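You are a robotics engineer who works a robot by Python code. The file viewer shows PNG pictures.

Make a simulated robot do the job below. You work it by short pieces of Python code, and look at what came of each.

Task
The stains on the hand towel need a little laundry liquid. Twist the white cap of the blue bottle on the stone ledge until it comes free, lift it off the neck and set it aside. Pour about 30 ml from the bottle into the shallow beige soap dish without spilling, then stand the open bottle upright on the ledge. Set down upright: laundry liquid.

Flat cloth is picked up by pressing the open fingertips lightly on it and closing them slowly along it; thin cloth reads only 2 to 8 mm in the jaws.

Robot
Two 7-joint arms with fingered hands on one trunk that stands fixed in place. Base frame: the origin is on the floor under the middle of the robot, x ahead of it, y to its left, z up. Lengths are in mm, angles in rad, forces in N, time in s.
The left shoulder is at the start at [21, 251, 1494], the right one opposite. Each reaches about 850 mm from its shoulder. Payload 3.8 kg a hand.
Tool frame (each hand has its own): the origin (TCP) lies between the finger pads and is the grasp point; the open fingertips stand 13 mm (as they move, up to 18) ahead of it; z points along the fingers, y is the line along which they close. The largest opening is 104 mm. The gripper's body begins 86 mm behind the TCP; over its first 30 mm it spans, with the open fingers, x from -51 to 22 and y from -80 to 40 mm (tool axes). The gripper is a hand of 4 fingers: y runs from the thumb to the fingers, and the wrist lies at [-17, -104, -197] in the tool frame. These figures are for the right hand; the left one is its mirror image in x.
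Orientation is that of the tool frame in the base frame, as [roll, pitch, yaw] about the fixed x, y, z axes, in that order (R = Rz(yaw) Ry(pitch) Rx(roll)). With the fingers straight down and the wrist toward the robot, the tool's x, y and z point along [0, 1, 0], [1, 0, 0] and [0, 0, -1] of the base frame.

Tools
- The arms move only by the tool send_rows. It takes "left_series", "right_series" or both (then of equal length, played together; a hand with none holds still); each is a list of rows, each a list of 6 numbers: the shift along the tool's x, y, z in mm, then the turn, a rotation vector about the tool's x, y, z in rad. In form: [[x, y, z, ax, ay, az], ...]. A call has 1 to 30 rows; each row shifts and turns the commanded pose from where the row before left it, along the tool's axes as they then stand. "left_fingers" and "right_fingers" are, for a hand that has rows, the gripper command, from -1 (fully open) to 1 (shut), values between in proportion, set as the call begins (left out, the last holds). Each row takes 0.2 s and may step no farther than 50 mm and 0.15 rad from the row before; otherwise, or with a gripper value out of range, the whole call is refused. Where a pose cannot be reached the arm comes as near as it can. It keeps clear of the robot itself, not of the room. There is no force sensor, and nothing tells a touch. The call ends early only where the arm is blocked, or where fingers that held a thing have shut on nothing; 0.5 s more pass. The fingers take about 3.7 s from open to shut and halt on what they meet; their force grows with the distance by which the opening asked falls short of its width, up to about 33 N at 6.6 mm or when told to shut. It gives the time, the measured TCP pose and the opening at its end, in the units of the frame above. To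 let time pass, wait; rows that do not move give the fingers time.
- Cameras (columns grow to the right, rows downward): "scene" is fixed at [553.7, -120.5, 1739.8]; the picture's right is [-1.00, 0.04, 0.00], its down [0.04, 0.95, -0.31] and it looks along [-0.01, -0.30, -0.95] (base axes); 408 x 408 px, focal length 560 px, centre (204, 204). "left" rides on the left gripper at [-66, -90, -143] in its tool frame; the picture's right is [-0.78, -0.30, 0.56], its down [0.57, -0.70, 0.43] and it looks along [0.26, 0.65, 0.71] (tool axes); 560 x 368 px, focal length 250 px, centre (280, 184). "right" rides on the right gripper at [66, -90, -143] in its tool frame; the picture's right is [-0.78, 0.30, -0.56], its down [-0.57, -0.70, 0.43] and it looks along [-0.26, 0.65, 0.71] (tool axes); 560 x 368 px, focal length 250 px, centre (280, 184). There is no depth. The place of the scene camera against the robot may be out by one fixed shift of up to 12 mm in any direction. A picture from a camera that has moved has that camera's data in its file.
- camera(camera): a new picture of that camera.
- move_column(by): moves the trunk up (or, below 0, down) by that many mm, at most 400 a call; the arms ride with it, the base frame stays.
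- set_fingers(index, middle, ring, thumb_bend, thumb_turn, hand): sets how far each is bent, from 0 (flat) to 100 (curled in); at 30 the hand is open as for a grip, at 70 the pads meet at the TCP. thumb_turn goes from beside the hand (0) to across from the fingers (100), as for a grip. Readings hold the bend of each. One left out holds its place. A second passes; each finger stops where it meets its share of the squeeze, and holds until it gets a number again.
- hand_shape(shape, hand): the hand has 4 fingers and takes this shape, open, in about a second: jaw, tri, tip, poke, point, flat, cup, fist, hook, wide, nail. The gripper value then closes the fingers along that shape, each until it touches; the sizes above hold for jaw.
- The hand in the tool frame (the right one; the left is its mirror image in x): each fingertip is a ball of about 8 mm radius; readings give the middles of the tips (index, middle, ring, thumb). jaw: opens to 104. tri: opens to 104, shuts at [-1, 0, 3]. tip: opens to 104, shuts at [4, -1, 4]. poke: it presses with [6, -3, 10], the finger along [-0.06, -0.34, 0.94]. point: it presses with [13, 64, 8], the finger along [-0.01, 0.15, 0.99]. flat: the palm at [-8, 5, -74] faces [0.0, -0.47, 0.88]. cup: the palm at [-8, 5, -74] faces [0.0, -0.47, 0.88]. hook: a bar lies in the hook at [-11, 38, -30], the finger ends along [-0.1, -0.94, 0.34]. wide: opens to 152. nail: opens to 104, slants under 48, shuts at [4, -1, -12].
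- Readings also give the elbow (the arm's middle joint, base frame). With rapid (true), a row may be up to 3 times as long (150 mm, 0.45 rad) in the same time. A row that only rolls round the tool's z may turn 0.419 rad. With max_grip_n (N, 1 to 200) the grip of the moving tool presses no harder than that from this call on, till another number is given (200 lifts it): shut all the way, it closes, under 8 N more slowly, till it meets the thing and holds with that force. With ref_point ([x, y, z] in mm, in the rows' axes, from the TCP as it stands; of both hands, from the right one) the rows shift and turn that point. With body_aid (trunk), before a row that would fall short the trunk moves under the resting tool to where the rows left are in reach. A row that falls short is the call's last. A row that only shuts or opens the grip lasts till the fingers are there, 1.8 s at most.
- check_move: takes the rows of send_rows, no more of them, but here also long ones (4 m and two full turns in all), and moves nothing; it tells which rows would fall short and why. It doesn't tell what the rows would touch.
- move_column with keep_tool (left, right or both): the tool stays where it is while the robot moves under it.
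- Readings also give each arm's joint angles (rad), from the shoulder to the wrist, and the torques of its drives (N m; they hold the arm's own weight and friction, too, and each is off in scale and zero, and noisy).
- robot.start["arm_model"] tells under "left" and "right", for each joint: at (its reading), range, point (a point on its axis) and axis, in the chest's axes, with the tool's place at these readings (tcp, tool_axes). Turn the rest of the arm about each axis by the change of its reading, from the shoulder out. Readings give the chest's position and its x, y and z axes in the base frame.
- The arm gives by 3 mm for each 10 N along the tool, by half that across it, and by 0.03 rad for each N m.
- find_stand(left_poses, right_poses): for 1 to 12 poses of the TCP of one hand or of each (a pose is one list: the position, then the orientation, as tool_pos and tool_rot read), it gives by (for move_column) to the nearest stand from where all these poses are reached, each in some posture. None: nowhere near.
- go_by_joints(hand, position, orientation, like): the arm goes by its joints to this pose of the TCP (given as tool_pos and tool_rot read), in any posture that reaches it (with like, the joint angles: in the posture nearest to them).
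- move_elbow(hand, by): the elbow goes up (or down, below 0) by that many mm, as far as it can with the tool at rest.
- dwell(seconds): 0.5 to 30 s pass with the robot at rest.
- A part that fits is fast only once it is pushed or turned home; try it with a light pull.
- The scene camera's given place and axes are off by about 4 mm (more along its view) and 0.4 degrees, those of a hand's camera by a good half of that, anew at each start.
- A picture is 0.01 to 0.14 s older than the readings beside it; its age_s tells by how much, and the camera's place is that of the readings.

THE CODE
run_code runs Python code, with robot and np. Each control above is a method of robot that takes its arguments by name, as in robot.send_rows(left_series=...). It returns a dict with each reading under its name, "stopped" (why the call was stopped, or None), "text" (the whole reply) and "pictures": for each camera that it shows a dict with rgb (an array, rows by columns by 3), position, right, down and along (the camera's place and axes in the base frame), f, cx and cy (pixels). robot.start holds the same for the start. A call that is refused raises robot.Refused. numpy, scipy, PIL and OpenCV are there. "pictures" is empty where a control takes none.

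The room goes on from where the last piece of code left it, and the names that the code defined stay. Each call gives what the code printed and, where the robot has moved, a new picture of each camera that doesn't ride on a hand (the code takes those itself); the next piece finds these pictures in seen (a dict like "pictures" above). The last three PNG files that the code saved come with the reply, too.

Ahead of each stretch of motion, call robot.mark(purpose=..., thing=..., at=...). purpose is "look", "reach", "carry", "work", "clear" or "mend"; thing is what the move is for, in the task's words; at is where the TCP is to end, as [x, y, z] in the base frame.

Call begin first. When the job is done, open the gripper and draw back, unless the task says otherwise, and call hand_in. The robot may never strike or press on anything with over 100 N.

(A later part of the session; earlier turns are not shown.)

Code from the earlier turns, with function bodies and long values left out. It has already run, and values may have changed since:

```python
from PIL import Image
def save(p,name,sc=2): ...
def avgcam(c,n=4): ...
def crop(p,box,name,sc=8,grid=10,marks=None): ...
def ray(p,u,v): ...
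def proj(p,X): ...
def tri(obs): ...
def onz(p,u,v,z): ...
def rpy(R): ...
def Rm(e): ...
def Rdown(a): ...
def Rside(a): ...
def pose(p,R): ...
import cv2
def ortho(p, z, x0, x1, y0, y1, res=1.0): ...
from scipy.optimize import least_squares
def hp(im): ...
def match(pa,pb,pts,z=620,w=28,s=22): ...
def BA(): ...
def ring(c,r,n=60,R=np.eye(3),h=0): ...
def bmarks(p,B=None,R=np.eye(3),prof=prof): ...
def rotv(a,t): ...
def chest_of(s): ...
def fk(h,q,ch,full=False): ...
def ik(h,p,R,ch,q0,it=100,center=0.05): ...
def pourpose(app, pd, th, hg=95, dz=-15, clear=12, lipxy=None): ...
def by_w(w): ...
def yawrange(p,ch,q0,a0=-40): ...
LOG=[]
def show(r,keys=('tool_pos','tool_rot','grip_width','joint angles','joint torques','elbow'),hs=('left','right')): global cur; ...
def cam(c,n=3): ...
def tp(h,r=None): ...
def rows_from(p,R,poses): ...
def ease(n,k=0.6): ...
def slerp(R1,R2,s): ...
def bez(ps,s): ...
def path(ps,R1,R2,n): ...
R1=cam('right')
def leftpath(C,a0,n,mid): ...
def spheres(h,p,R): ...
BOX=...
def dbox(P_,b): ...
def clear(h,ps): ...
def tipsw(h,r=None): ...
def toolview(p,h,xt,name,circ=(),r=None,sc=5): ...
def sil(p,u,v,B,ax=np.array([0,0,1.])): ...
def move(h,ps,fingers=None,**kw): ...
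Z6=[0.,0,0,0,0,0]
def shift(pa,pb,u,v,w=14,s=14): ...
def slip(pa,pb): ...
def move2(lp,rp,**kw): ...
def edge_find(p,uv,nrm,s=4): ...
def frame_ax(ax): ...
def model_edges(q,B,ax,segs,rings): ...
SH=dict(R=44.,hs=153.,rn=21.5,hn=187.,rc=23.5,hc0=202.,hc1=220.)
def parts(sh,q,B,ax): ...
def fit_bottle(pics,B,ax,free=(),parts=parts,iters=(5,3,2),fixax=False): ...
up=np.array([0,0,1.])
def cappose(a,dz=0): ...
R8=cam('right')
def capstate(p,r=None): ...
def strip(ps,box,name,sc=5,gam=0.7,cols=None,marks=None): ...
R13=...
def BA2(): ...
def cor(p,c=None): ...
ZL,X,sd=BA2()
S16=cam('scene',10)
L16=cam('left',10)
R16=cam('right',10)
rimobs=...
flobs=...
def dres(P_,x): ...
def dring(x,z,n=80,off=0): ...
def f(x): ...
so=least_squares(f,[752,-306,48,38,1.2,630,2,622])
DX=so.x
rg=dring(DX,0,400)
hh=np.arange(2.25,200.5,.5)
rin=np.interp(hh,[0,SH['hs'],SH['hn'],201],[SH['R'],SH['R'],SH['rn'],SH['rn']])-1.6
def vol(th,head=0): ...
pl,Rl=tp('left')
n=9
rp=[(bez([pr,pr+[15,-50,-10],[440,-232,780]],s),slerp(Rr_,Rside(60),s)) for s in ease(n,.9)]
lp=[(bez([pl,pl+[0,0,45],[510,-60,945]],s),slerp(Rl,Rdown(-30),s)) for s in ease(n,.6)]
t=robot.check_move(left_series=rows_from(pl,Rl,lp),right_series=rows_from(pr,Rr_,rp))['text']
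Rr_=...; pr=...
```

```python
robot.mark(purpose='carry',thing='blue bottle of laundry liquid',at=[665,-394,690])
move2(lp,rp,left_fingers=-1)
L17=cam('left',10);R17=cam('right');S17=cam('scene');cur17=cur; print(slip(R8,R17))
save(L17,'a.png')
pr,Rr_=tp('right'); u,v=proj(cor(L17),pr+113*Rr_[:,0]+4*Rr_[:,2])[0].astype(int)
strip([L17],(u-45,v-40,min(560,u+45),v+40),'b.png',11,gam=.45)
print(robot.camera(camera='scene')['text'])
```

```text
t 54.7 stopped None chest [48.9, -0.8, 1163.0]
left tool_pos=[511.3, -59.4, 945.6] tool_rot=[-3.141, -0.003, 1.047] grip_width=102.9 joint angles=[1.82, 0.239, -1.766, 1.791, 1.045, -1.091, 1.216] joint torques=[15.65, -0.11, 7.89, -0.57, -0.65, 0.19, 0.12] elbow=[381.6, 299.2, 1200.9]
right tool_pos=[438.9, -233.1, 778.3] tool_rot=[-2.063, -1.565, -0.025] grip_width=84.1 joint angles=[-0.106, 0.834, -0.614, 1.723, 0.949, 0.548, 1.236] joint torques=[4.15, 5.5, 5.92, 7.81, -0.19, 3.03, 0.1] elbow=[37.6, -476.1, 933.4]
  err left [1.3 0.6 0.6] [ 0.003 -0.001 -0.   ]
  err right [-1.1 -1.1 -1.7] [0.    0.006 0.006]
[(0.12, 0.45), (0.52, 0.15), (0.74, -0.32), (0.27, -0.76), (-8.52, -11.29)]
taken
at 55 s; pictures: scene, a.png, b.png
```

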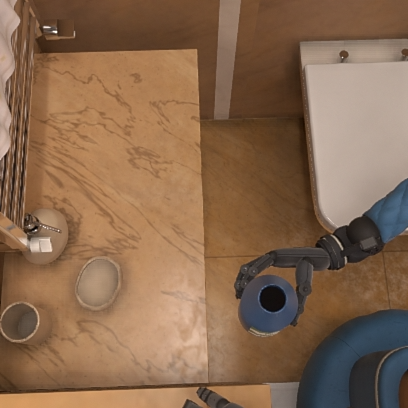

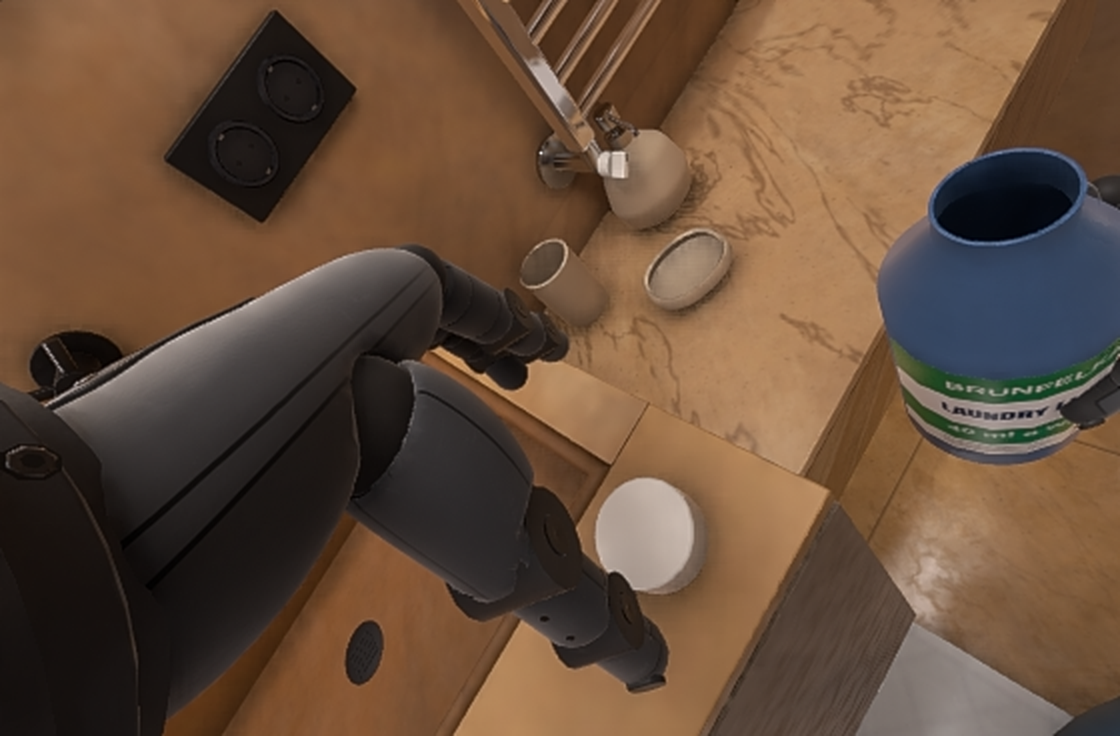

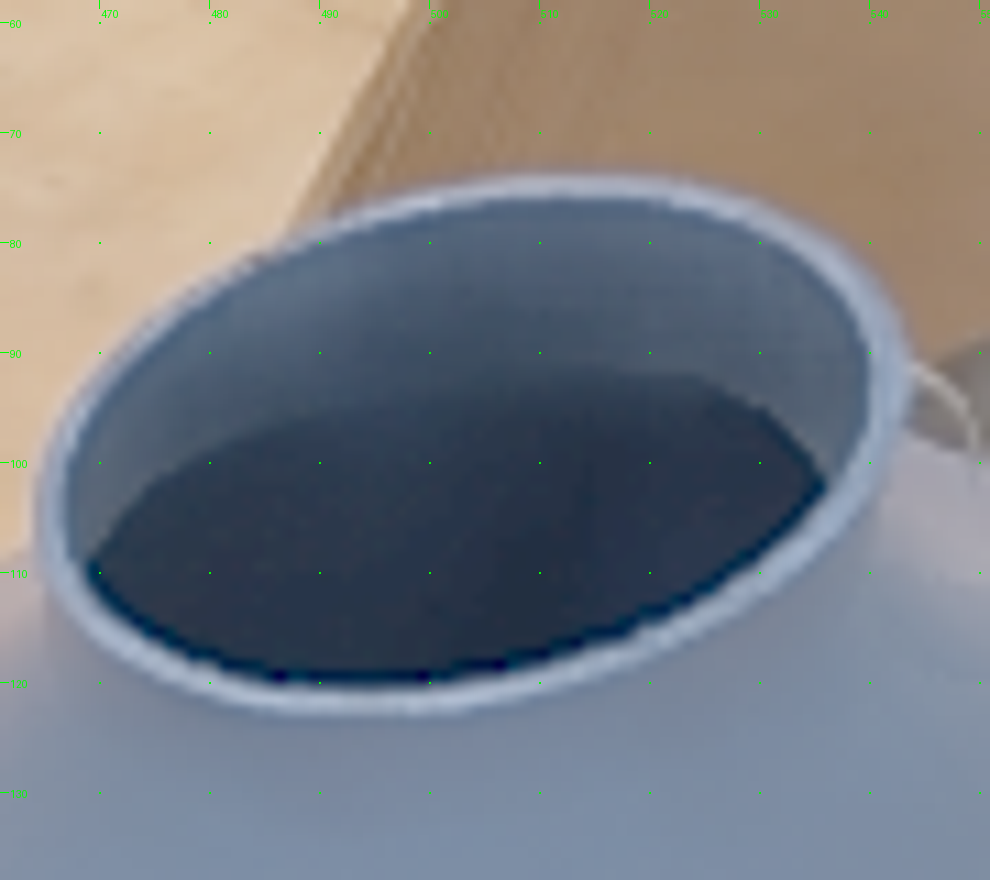

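```python
SH['hr']=200.3
def parts_open(sh,q,B,ax):
    segs=[((5,sh['R']),(sh['hs'],sh['R']),14),((sh['hs'],sh['R']),(sh['hn'],sh['rn']),8),((sh['hn'],sh['rn']),(sh['hr'],sh['rn']),4)]
    return segs,[(sh['hr'],sh['rn'],75 if q['name']=='right' else 172,20),(1,sh['R']-1,60,12)]
def bott(pics,r=None,**kw):
    pr,Rr_=tp('right',r); B,a,sh,mk=fit_bottle([cor(p) for p in pics],pr+4*Rr_[:,2]-87.5*Rr_[:,0],Rr_[:,0],parts=parts_open,iters=(8,5,3,2),**kw)
    print('B',B,'a',a,'in tool',Rr_.T@(B-pr),Rr_.T@a,'mouth',Rr_.T@(B+a*sh['hr']-pr),sh['hr']); return B,a,mk
bott([R17]);B,a,mk=bott([L17]);bott([L17,R17,S17],free=('hr',))
def hitcyl(p,u,v,B,a,r):
    o,d=ray(cor(p),u,v);F=frame_ax(a);o=F.T@(o-B);d=F.T@d
    A=d[:2]@d[:2];b=o[:2]@d[:2];c=o[:2]@o[:2]-r*r;t=(-b+np.sqrt(b*b-A*c))/A;return o+t*d
print(hitcyl(L17,500,119,B,a,42.4),hitcyl(L17,510,91.5,B,a,19.8))
for u,v in [(466.5,102),(540,92),(510,75.8),(497,120.3),(464.3,103),(543.3,92)]:
    o,d=ray(cor(L17),u,v);F=frame_ax(a);o=F.T@(o-B);d=F.T@d;P_=o+d*(SH['hr']-o[2])/d[2];print(np.hypot(*P_[:2]).round(1),end=' ')
print()
strip([S17],(250,275,295,320),'a.png',14,gam=.4)
# gravity model of the right arm
rowsA=[];y=[];seen_=set()
for s in [robot.start]+LOG:
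    if s['t'] in seen_ or 14<s['t']<15 or 22.5<s['t']<32 or 37<s['t']<40: continue
    seen_.add(s['t']); P_,Rt,pts,axs=fk('right',s['right_joint angles'],chest_of(s),True)
    load=s['t']>15
    for j in (0,1,2,3,4,5):
        tq=lambda X: axs[j]@np.cross((X-pts[j])/1000,[0,0,9.81])
        rowsA.append([tq(P_+Rt@[-10,-45,-120]),tq((pts[3]+pts[5])/2)*(j<4),tq((pts[1]+pts[3])/2)*(j<3),tq(P_+Rt@[-25,0,4])*load,j]);y.append(s['right_joint torques'][j])
A=np.array(rowsA);y=np.array(y)
for j in range(6):
    m=A[:,4]==j; print(j,[(round(a_[0],2),round(a_[3],2),y_) for a_,y_ in zip(A[m].tolist(),y[m].tolist())])
print(np.linalg.lstsq(A[:,:4],y,rcond=None)[0])
```

```text
med res 0.38 67
B [ 437.309 -229.973  689.387] a [0.016 0.002 1.   ] in tool [-88.921  -2.474   2.175] [1.    0.008 0.007] mouth [111.368  -0.852   3.611] 200.3
  med res 0.24 62
B [ 442.821 -240.145  678.642] a [0.022 0.005 1.   ] in tool [-99.633   7.401  -3.912] [1.    0.011 0.012] mouth [100.638   9.7    -1.422] 200.3
  med res 0.52 176
B [ 434.979 -231.365  691.771] a [0.045 0.021 0.999] in tool [-86.55   -3.824  -0.194] [0.999 0.024 0.038] mouth [112.076   0.919   7.404] 198.8284173400172
[ 11.893 -40.698 115.245] [  0.231 -19.799 184.27 ]
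21.8 21.5 21.8 21.0 23.3 23.2 
0 [(2.69, 0.0, 2.85), (2.7, 0.0, 2.77), (2.26, 0.0, 1.74), (3.46, 0.0, 5.1), (4.08, 0.0, 7.24), (3.94, 5.17, 8.7), (3.94, 5.17, 8.47), (2.12, 2.98, 2.99), (2.12, 2.98, 2.88), (2.12, 2.99, 3.07), (2.12, 2.98, 3.1), (2.12, 2.99, 3.32), (2.12, 2.99, 2.87), (2.12, 2.99, 2.83), (2.13, 3.0, 3.25), (2.13, 3.0, 3.25), (2.12, 2.98, 3.19), (2.68, 3.67, 4.15)]
1 [(1.19, 0.0, 6.9), (1.18, 0.0, 7.44), (1.05, 0.0, 5.4), (1.33, 0.0, 5.92), (0.94, 0.0, 3.75), (1.06, 0.66, 5.33), (1.06, 0.66, 5.02), (-0.18, -1.07, 3.08), (-0.19, -1.08, 4.02), (-0.18, -1.07, 3.53), (-0.19, -1.08, 4.05), (-0.19, -1.08, 3.3), (-0.19, -1.08, 3.54), (-0.18, -1.08, 3.37), (-0.18, -1.08, 3.5), (-0.18, -1.08, 3.35), (-0.18, -1.07, 3.64), (0.6, -0.21, 5.5)]
2 [(2.38, 0.0, 5.03), (2.41, 0.0, 5.51), (2.11, 0.0, 4.24), (1.76, 0.0, 3.93), (1.39, 0.0, 2.79), (1.9, 2.56, 5.11), (1.9, 2.56, 5.23), (1.41, 1.75, 3.5), (1.41, 1.74, 3.83), (1.41, 1.75, 3.75), (1.42, 1.75, 3.93), (1.42, 1.75, 3.87), (1.42, 1.76, 3.88), (1.42, 1.76, 3.77), (1.43, 1.77, 3.74), (1.43, 1.77, 3.86), (1.42, 1.76, 3.72), (2.08, 2.68, 5.92)]
3 [(2.54, 0.0, 5.27), (2.51, 0.0, 5.44), (2.71, 0.0, 5.38), (2.5, 0.0, 5.13), (2.56, 0.0, 4.62), (2.76, 3.86, 7.47), (2.75, 3.86, 7.65), (3.34, 4.57, 9.13), (3.35, 4.57, 9.31), (3.35, 4.57, 9.18), (3.34, 4.57, 9.1), (3.34, 4.57, 9.22), (3.34, 4.56, 9.37), (3.33, 4.56, 9.12), (3.33, 4.55, 8.89), (3.33, 4.55, 8.82), (3.34, 4.56, 8.86), (2.75, 3.87, 7.81)]
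4 [(-0.18, -0.0, -0.23), (-0.19, -0.0, -0.15), (-0.14, -0.0, -0.2), (-0.22, -0.0, -0.18), (-0.2, -0.0, -0.28), (-0.19, -0.09, -0.35), (-0.19, -0.09, -0.26), (-0.22, -0.14, -0.38), (-0.22, -0.14, -0.32), (-0.22, -0.14, -0.34), (-0.22, -0.14, -0.31), (-0.22, -0.14, -0.31), (-0.22, -0.14, -0.35), (-0.22, -0.15, -0.35), (-0.22, -0.14, -0.32), (-0.22, -0.14, -0.3), (-0.22, -0.14, -0.33), (-0.18, -0.07, -0.19)]
5 [(0.51, 0.0, 1.0), (0.51, 0.0, 0.87), (0.54, 0.0, 1.08), (0.89, 0.0, 1.48), (0.9, 0.0, 1.73), (0.88, 2.03, 3.25), (0.88, 2.03, 3.14), (0.79, 1.82, 2.76), (0.79, 1.82, 2.8), (0.79, 1.82, 2.82), (0.79, 1.83, 2.79), (0.79, 1.83, 2.81), (0.79, 1.83, 2.86), (0.8, 1.83, 2.79), (0.8, 1.84, 2.74), (0.8, 1.84, 2.69), (0.79, 1.83, 2.84), (0.9, 2.06, 3.03)]
[ 1.723 -0.103  4.744  0.598]
at 55 s; pictures: a.png
```

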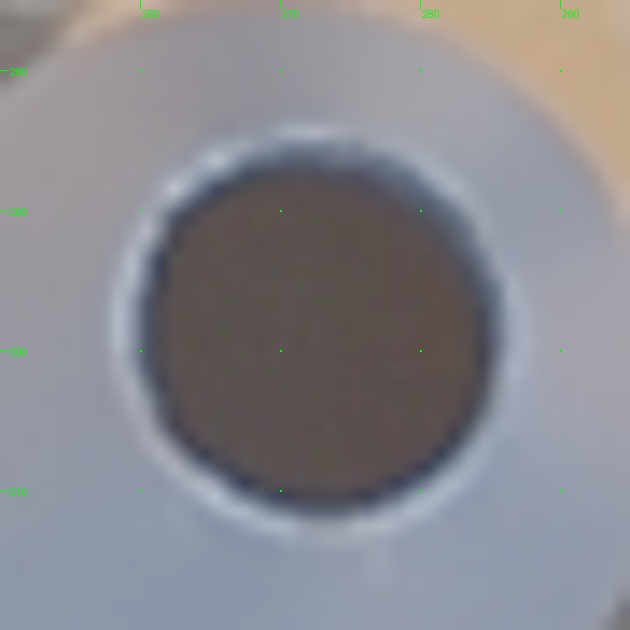

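```python
MT=np.array([111.8,-0.5,4.5]); AT=np.array([1,0.008,0.007]);AT/=np.linalg.norm(AT)   # mouth centre and axis in the tool
PD=52; dvec=np.array([np.cos(np.radians(PD)),np.sin(np.radians(PD)),0]); tax=np.cross(up,dvec)
LIPXY=DX[:2]-10*dvec[:2]
def lipz(th):
    t=np.radians(th); return max(611.5+13+200.3*np.cos(t)+24*np.sin(t),638+15+50.5*np.cos(t)+24*np.sin(t))
def ppose(th,z=None,xy=None):
    R=rotv(tax,np.radians(th))@Rside(PD); lip=np.array([*(LIPXY if xy is None else xy),lipz(th) if z is None else z])
    return lip-R@(MT+[0,0,20]),R
def bpts(p,R):
    a=R@AT; B=p+R@MT-a*200.3; F=frame_ax(a); return np.vstack([ring(B,r,24,F,h) for h,r in [(0,44),(50,44),(100,44),(125,44),(150,44),(184,21.6),(200.3,21.6)]])
def bclear(ps):
    Q=np.vstack([bpts(p,R) for p,R in ps]); o={k:round(float(dbox(Q,b).min())) for k,b in BOX.items()}; o['dish']=round(float(dbox(Q,([705,-362,600],[802,-250,638])).min())); return o
BOX['ledge']=([539,-850,380],[950,-106,611.5])
pr,Rr_=tp('right'); p1,R1_=ppose(64)
n=24; ps=[]
for s in ease(n,.95):
    th=64*s**1.3; hd=60+(PD-60)*s; d_=np.array([np.cos(np.radians(hd)),np.sin(np.radians(hd)),0])
    ps.append((bez([pr,pr+[70,-110,-10],p1+[-25,-8,40],p1],s),rotv(np.cross(up,d_),np.radians(th))@Rside(hd)))
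ext=[ppose(t) for t in (68,72,76,80,84)]
print(clear('right',ps+ext),bclear(ps+ext),p1)
print(robot.check_move(right_series=rows_from(pr,Rr_,ps+ext))['text'])
def fakecam(p,R):
    A=Rr_.T; return dict(position=p+R@A@(R17['position']-pr),right=R@A@R17['right'],down=R@A@R17['down'],along=R@A@R17['along'],f=R17['f'],cx=280,cy=184,name='right')
q=cor(fakecam(*ppose(77)))
crop(R17,(0,0,560,368),'a.png',2,grid=0,marks=proj(q,np.vstack([dring(DX,DX[5]),dring(DX,DX[7]),[[*LIPXY,z] for z in range(628,690,3)]])))
Q=np.vstack([bpts(*ppose(77)),spheres('right',*ppose(77))[0]])
crop(L17,(200,30,480,230),'b.png',4,grid=0,marks=proj(cor(L17),Q));crop(S17,(30,150,230,330),'c.png',4,grid=0,marks=proj(cor(S17),Q))
```

```text
{'vanity': 107, 'ledge': 63, 'rail': 76, 'disp': 46, 'wall': 336} {'vanity': 82, 'ledge': 14, 'rail': 61, 'disp': 32, 'wall': 346, 'dish': 13} [ 679.187 -401.21   706.887]
every row is in reach
right fingertips at the last pose, as now bent (base frame): [[723.0, -425.0, 694.0], [710.0, -442.0, 692.0], [695.0, -461.0, 694.0], [640.0, -373.0, 694.0]]
at 55 s; pictures: scene, a.png, b.png, c.png
```

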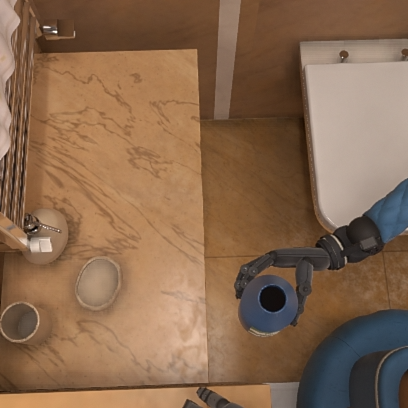

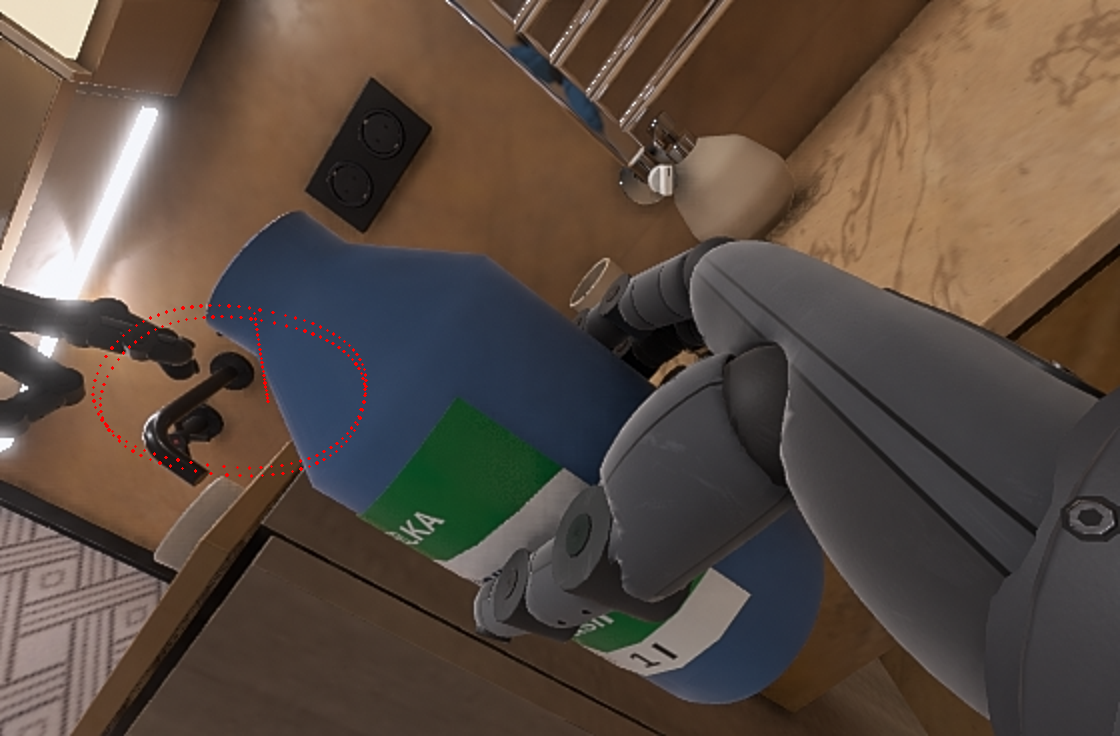

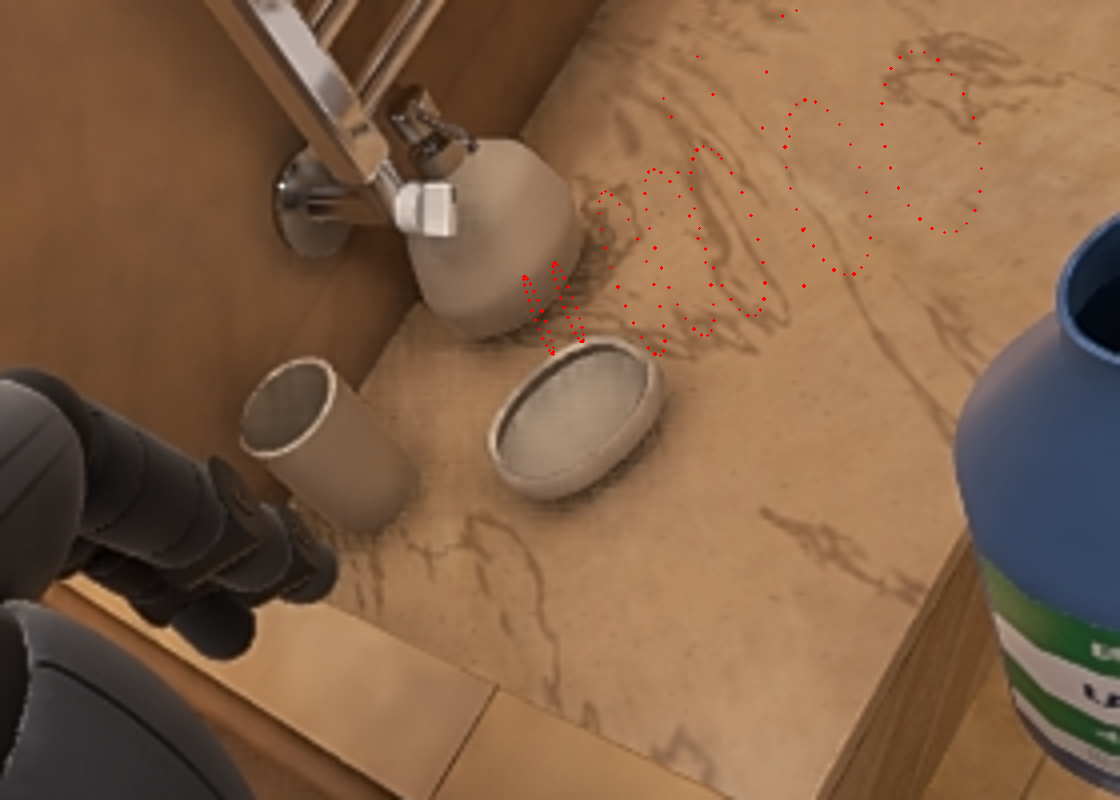

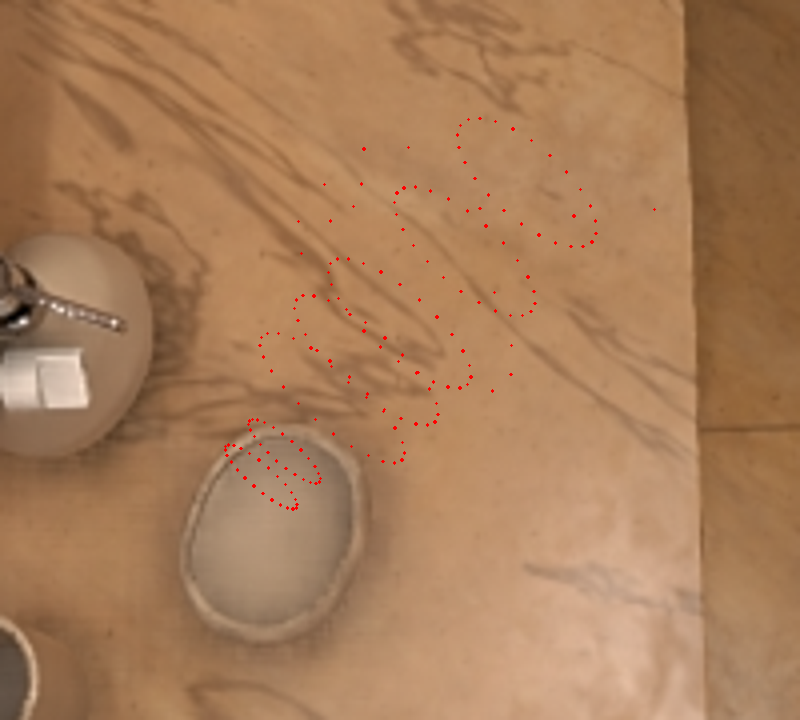

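```python
robot.mark(purpose='carry',thing='blue bottle of laundry liquid',at=[float(v) for v in p1])
move('right',ps); print(cur['right_fingertips'])
L18=cam('left',6);R18=cam('right',6);S18=cam('scene',6);cur18=cur; print(slip(R17,R18))
B,a,mk=bott([R18]);print('tilt',np.degrees(np.arccos(a[2])))
B,a,mk=bott([L18,S18]);print('tilt',np.degrees(np.arccos(a[2])))
save(R18,'a.png');crop(L18,(240,10,480,190),'b.png',5,grid=0);crop(S18,(30,150,230,330),'c.png',5,grid=0)
```

```text
t 60.0 stopped None chest [50.3, -1.9, 1163.2]
right tool_pos=[679.0, -401.7, 708.2] tool_rot=[3.138, -0.458, 0.906] grip_width=82.8 joint angles=[0.791, 0.681, -0.796, 1.033, 0.578, -0.604, 1.208] joint torques=[12.46, 6.27, 7.07, 5.51, -0.3, 2.15, 0.12] elbow=[244.1, -438.2, 970.7]
  err [-0.187 -0.49   1.313] [ 0.001 -0.005 -0.003]
[[10.8, 48.2, 3.7], [-11.7, 48.8, 4.4], [-34.1, 48.6, 0.4], [1.3, -48.8, 3.6]]
[(3.23, -0.6), (0.3, -1.26), (-3.05, 2.41), (-3.68, 0.87), None]
  med res 0.33 64
B [ 629.825 -459.366  664.169] a [0.554 0.684 0.474] in tool [-87.386  -3.15    6.001] [ 0.999  0.014 -0.035] mouth [112.768  -0.265  -1.103] 200.3
tilt 61.72597375699721
  med res 0.26 153
B [ 631.328 -458.701  665.787] a [0.565 0.683 0.463] in tool [-85.37   -2.374   5.194] [ 0.999  0.023 -0.023] mouth [114.823   2.283   0.608] 200.3
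tilt 62.44942708506461
at 60 s; pictures: scene, a.png, b.png, c.png
```

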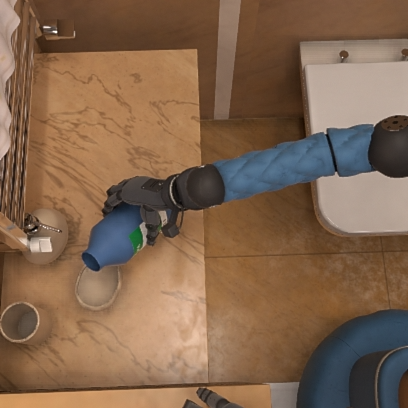

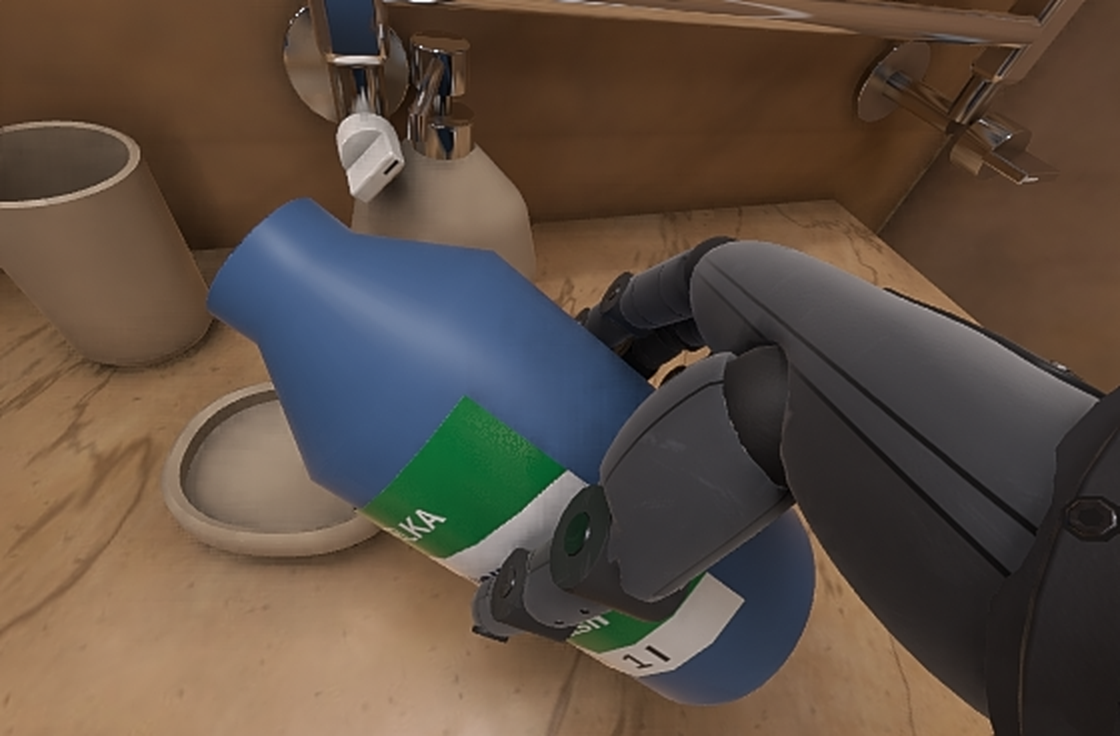

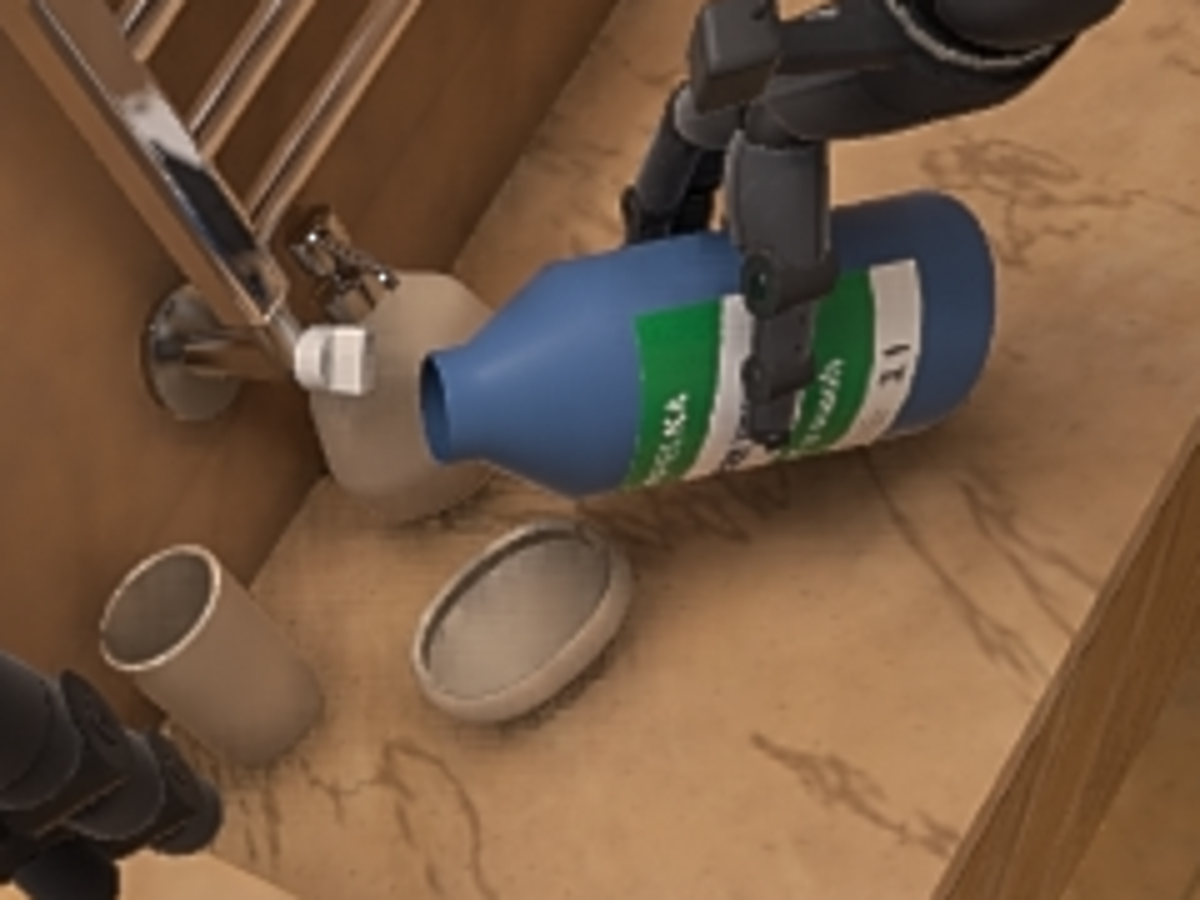

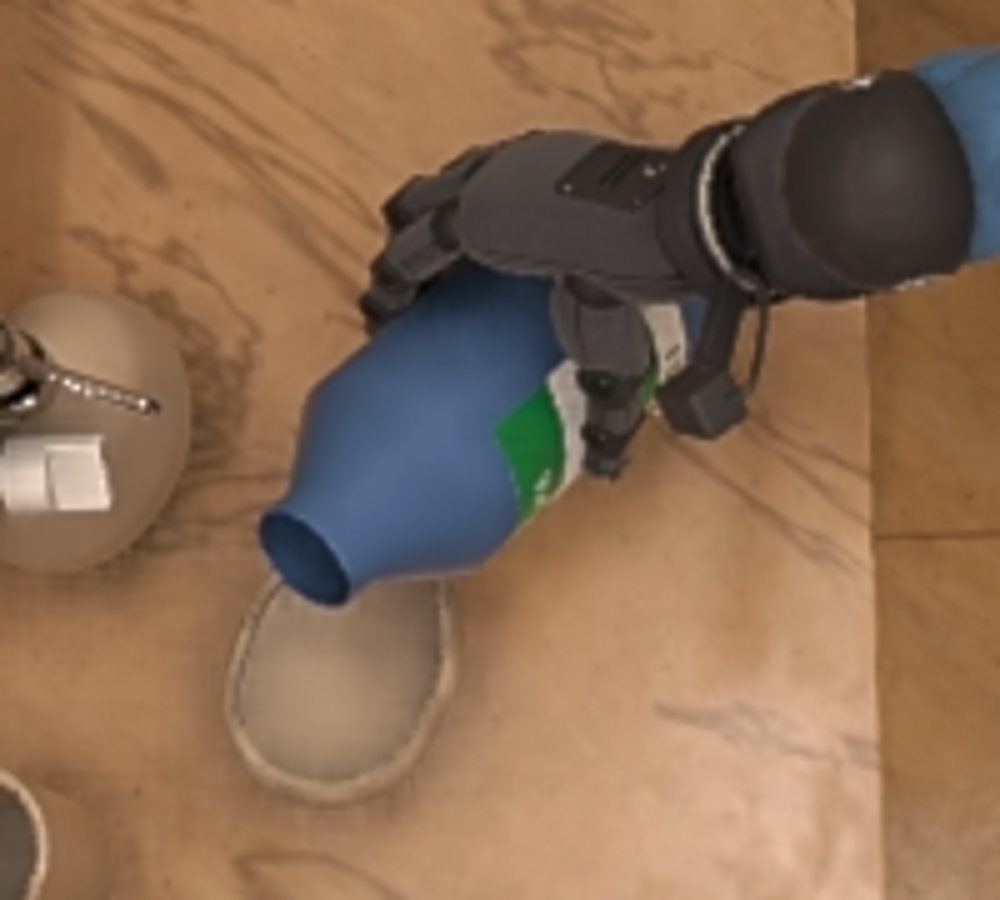

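```python
strip([R18],(76,184,196,284),'a.png',10,gam=.8,marks=[proj(cor(R18),np.vstack([dring(DX,DX[5],60),dring(DX,DX[7],60)]))])
strip([R1],(262,8,300,46),'b.png',16,gam=.8,marks=[proj(cor(R1),np.vstack([dring(DX,DX[5],60),dring(DX,DX[7],60),dring(DX,ZL,60)]))])
```

```text
at 60 s; pictures: a.png, b.png
```

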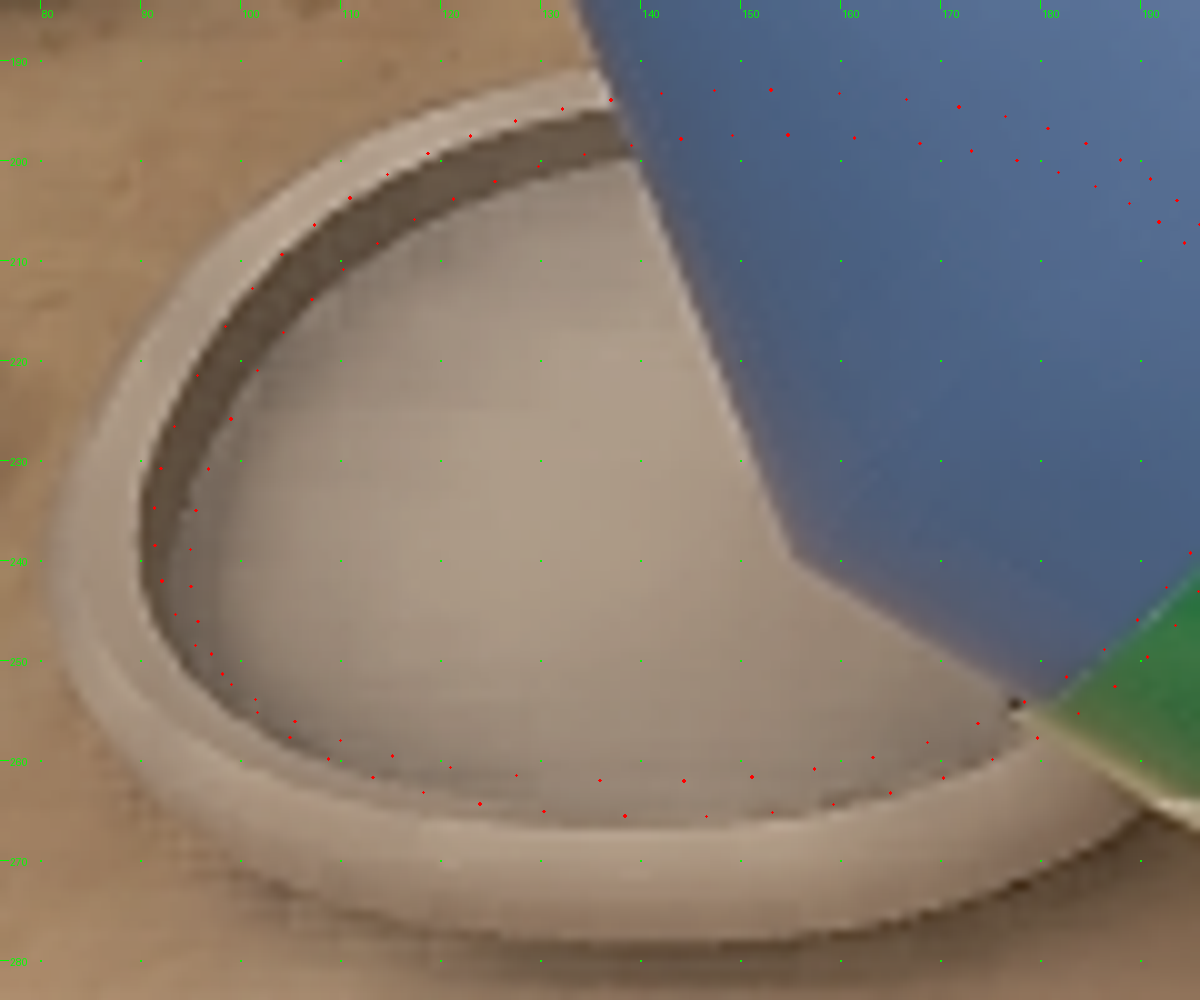

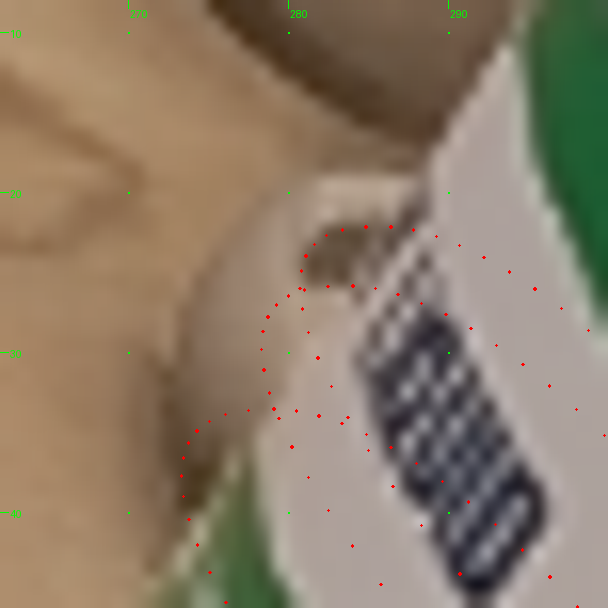

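```python
MT=np.array([113.5,0.8,-0.3]); AT=np.array([1,0.016,-0.033]);AT/=np.linalg.norm(AT); OFF=1.9
DX[:2]=[753,-305]; LIPXY=DX[:2]-9*dvec[:2]
def bpose(th): # th = bottle tilt
    R=rotv(tax,np.radians(th+OFF))@Rside(PD); return np.array([*LIPXY,lipz(th)])-R@(MT+[0.6,0,20]),R
CMD=None;HIST=[]
def tilt(th,n,hold=0):
    global CMD,TH
    p,R=tp('right') if CMD is None else CMD
    p2,R2_=bpose(th); ps=path([p,p2],R,R2_,n)
    r=robot.send_rows(right_series=rows_from(p,R,ps)+[Z6]*hold); CMD=(p2,R2_);TH=th
    global cur; cur=r; LOG.append({k:v for k,v in r.items() if k not in('pictures','text')})
    p,R=tp('right'); print('t',r['t'],r['stopped'],'cmd',th,'meas',round(np.degrees(np.arccos(R[2,0]))-OFF,2),'lip',(p+R@(MT+[.6,0,20])).round(1),r['right_grip_width'],list(r['pictures']))
def look(n=1):
    h=dict(th=TH,r=cur,L=cam('left',n),R=cam('right',n),S=cam('scene',n)); HIST.append(h); print('  slip',slip(R18,h['R'])[:4]); return h
def view(h,name='a.png'):
    ims=[]
    c=proj(cor(h['R']),[*DX[:2],DX[5]])[0].astype(int)
    for p,box,sc in ((h['S'],(66,240,130,316),9),(h['L'],(308,84,372,160),9),(h['R'],(c[0]-85,c[1]-115,c[0]+55,c[1]+56),4)):
        q=dict(p); q['rgb']=(255*(p['rgb']/255.)**.8).astype(np.uint8); crop(q,box,'/tmp/_t.bmp',sc,grid=0); ims.append(np.array(Image.open('/tmp/_t.bmp')))
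    Image.fromarray(np.hstack(ims)).save(name)
robot.mark(purpose='work',thing='pour laundry liquid into the soap dish',at=[float(v) for v in bpose(77)[0]])
tilt(66,5); h=look(2); view(h)
```

```text
t 61.6 None cmd 66 meas 65.93 lip [ 748.6 -312.3  728.7] 82.9 []
  slip [(0.88, 1.02), (1.28, 0.91), (0.95, -1.02), (1.32, -0.92)]
at 62 s; pictures: scene, a.png
```

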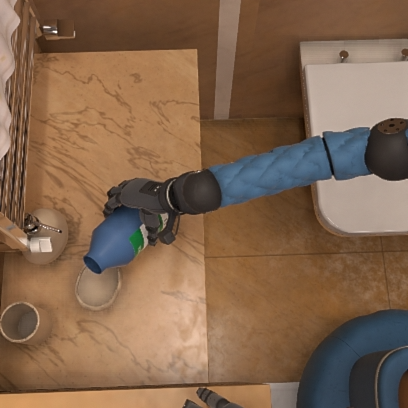

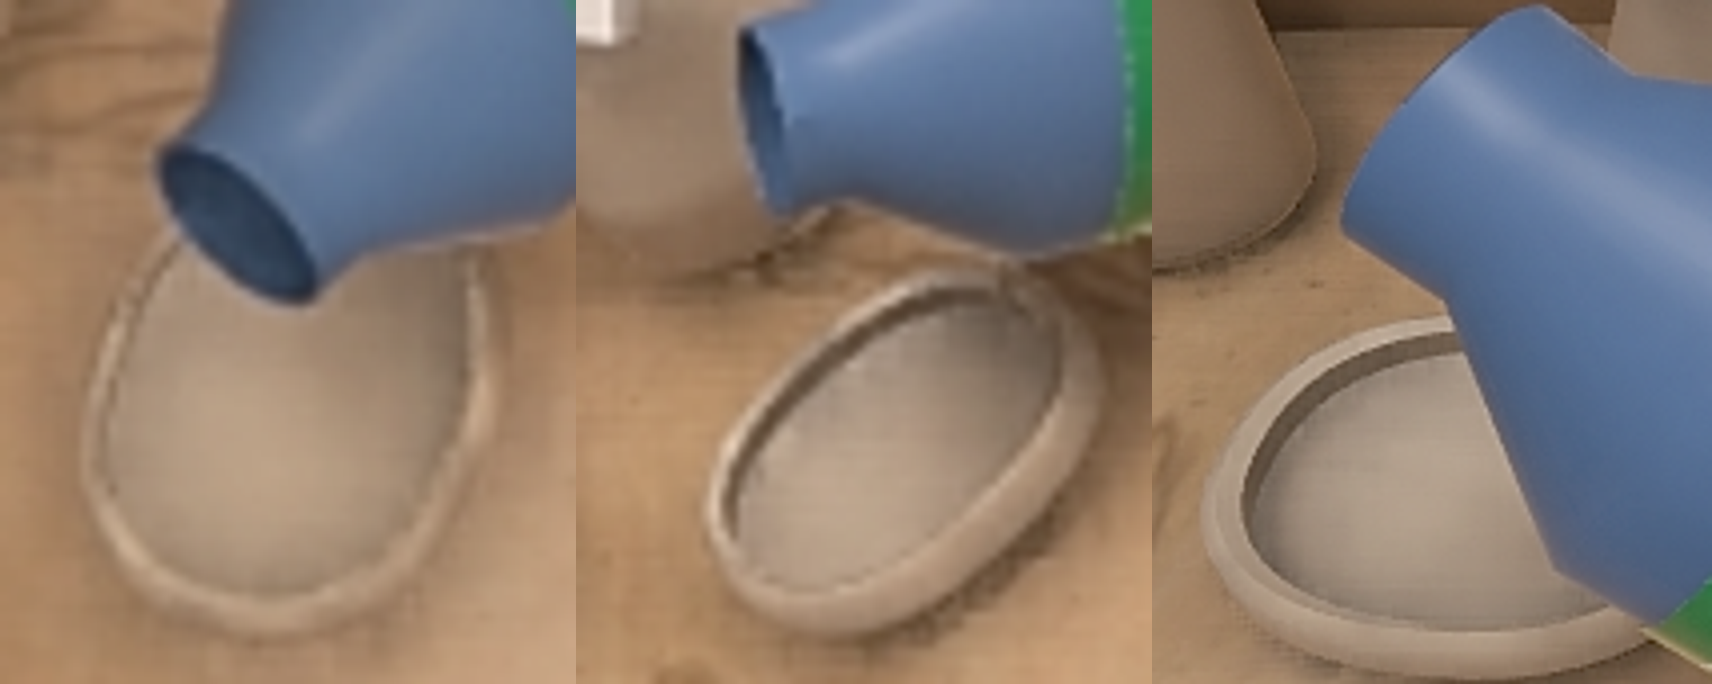

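```python
tilt(69.2,4); h=look(2); view(h)
B,a,mk=bott([h['R']]);print('tilt',np.degrees(np.arccos(a[2])))
```

```text
t 63.7 None cmd 69.2 meas 69.54 lip [ 749.1 -311.9  717. ] 82.8 []
  slip [(0.41, 1.08), (0.95, 0.86), (0.34, -0.21), (0.63, -0.03)]
  med res 0.45 64
B [ 625.671 -462.23   666.408] a [0.587 0.726 0.358] in tool [-86.34   -3.028   5.815] [ 0.999  0.011 -0.042] mouth [113.772  -0.821  -2.589] 200.3
tilt 69.03433524626664
at 64 s; pictures: scene, a.png
```

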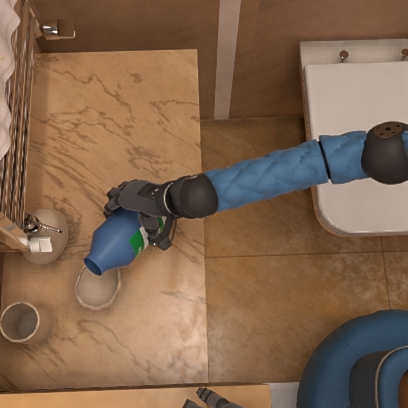

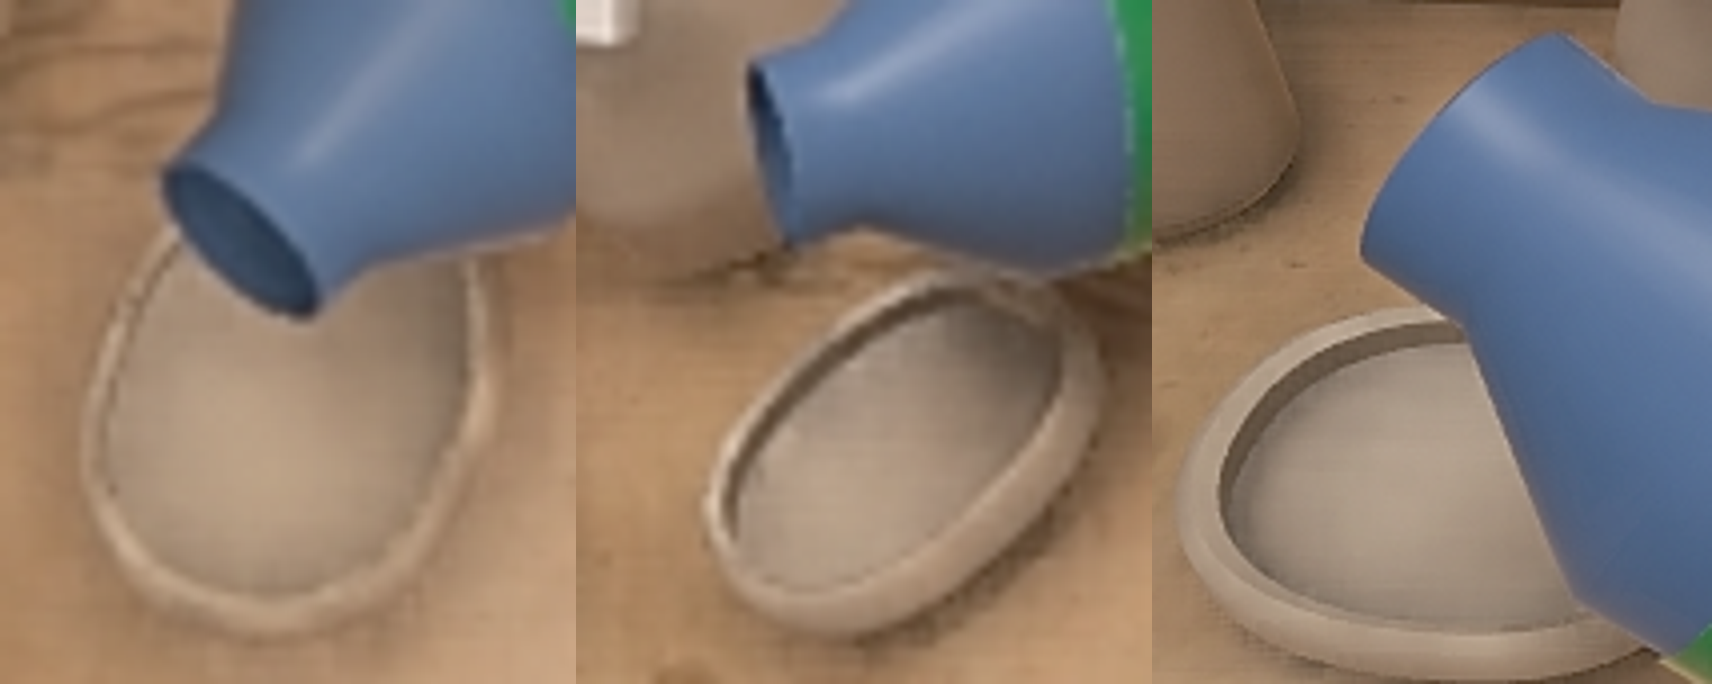

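```python
tilt(71.7,3); h=look(2); view(h)
```

```text
t 64.8 None cmd 71.7 meas 71.6 lip [ 746.9 -312.5  711. ] 82.8 []
  slip [(-0.01, 0.83), (0.82, 0.87), (0.42, -0.28), (0.69, -0.05)]
at 65 s; pictures: scene, a.png
```

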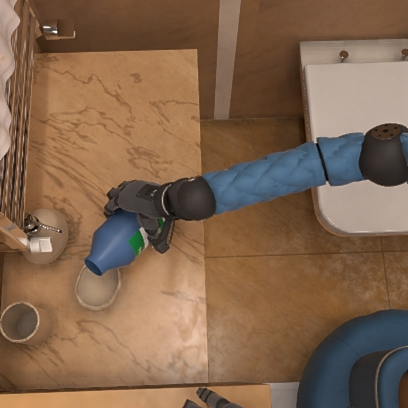

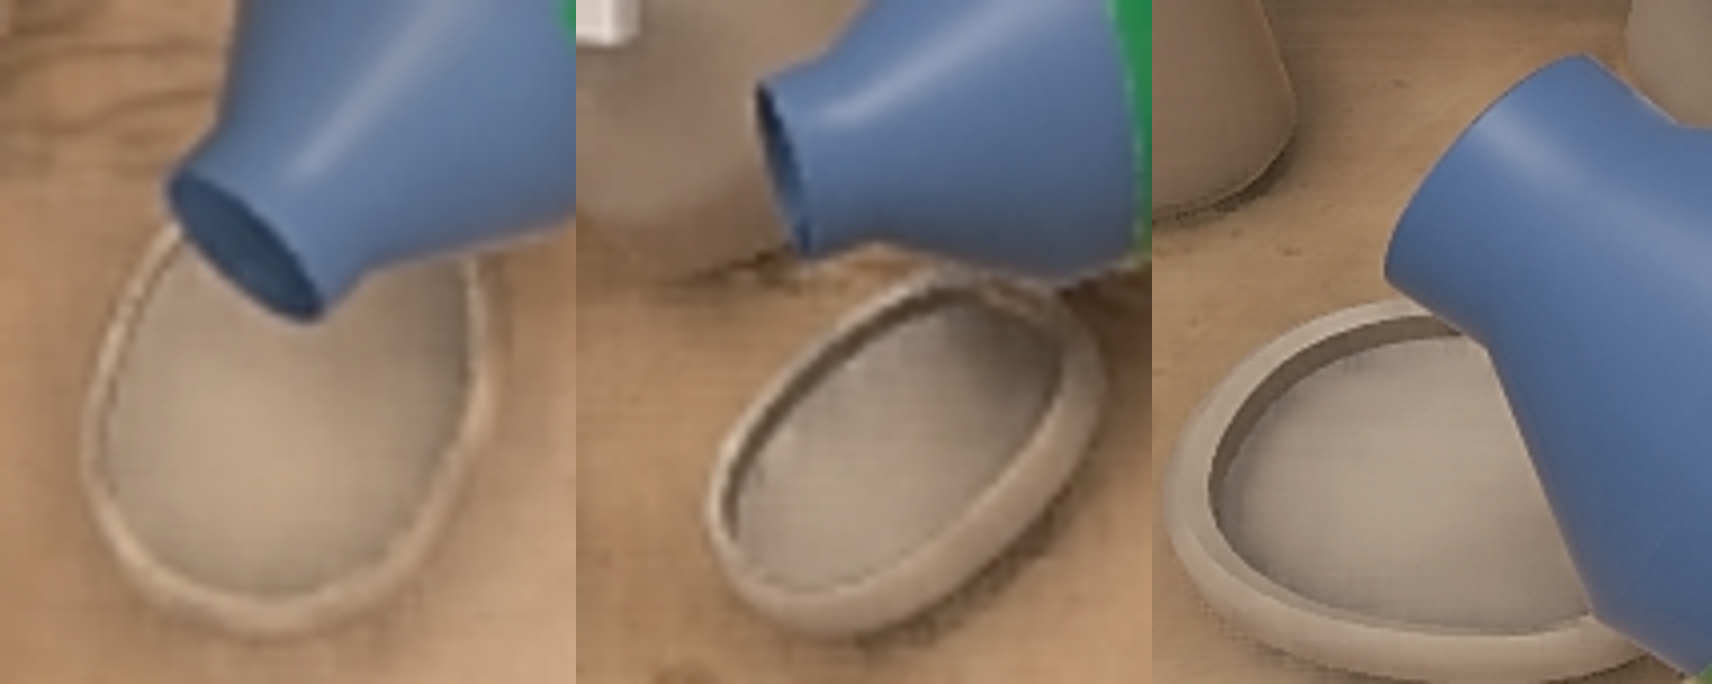

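```python
tilt(73.5,3); h=look(2); view(h)
```

```text
t 65.9 None cmd 73.5 meas 73.55 lip [ 749.3 -312.2  705.3] 82.7 []
  slip [(-0.21, 0.64), (0.7, 0.89), (0.37, -0.2), (0.56, 0.03)]
at 66 s; pictures: scene, a.png
```

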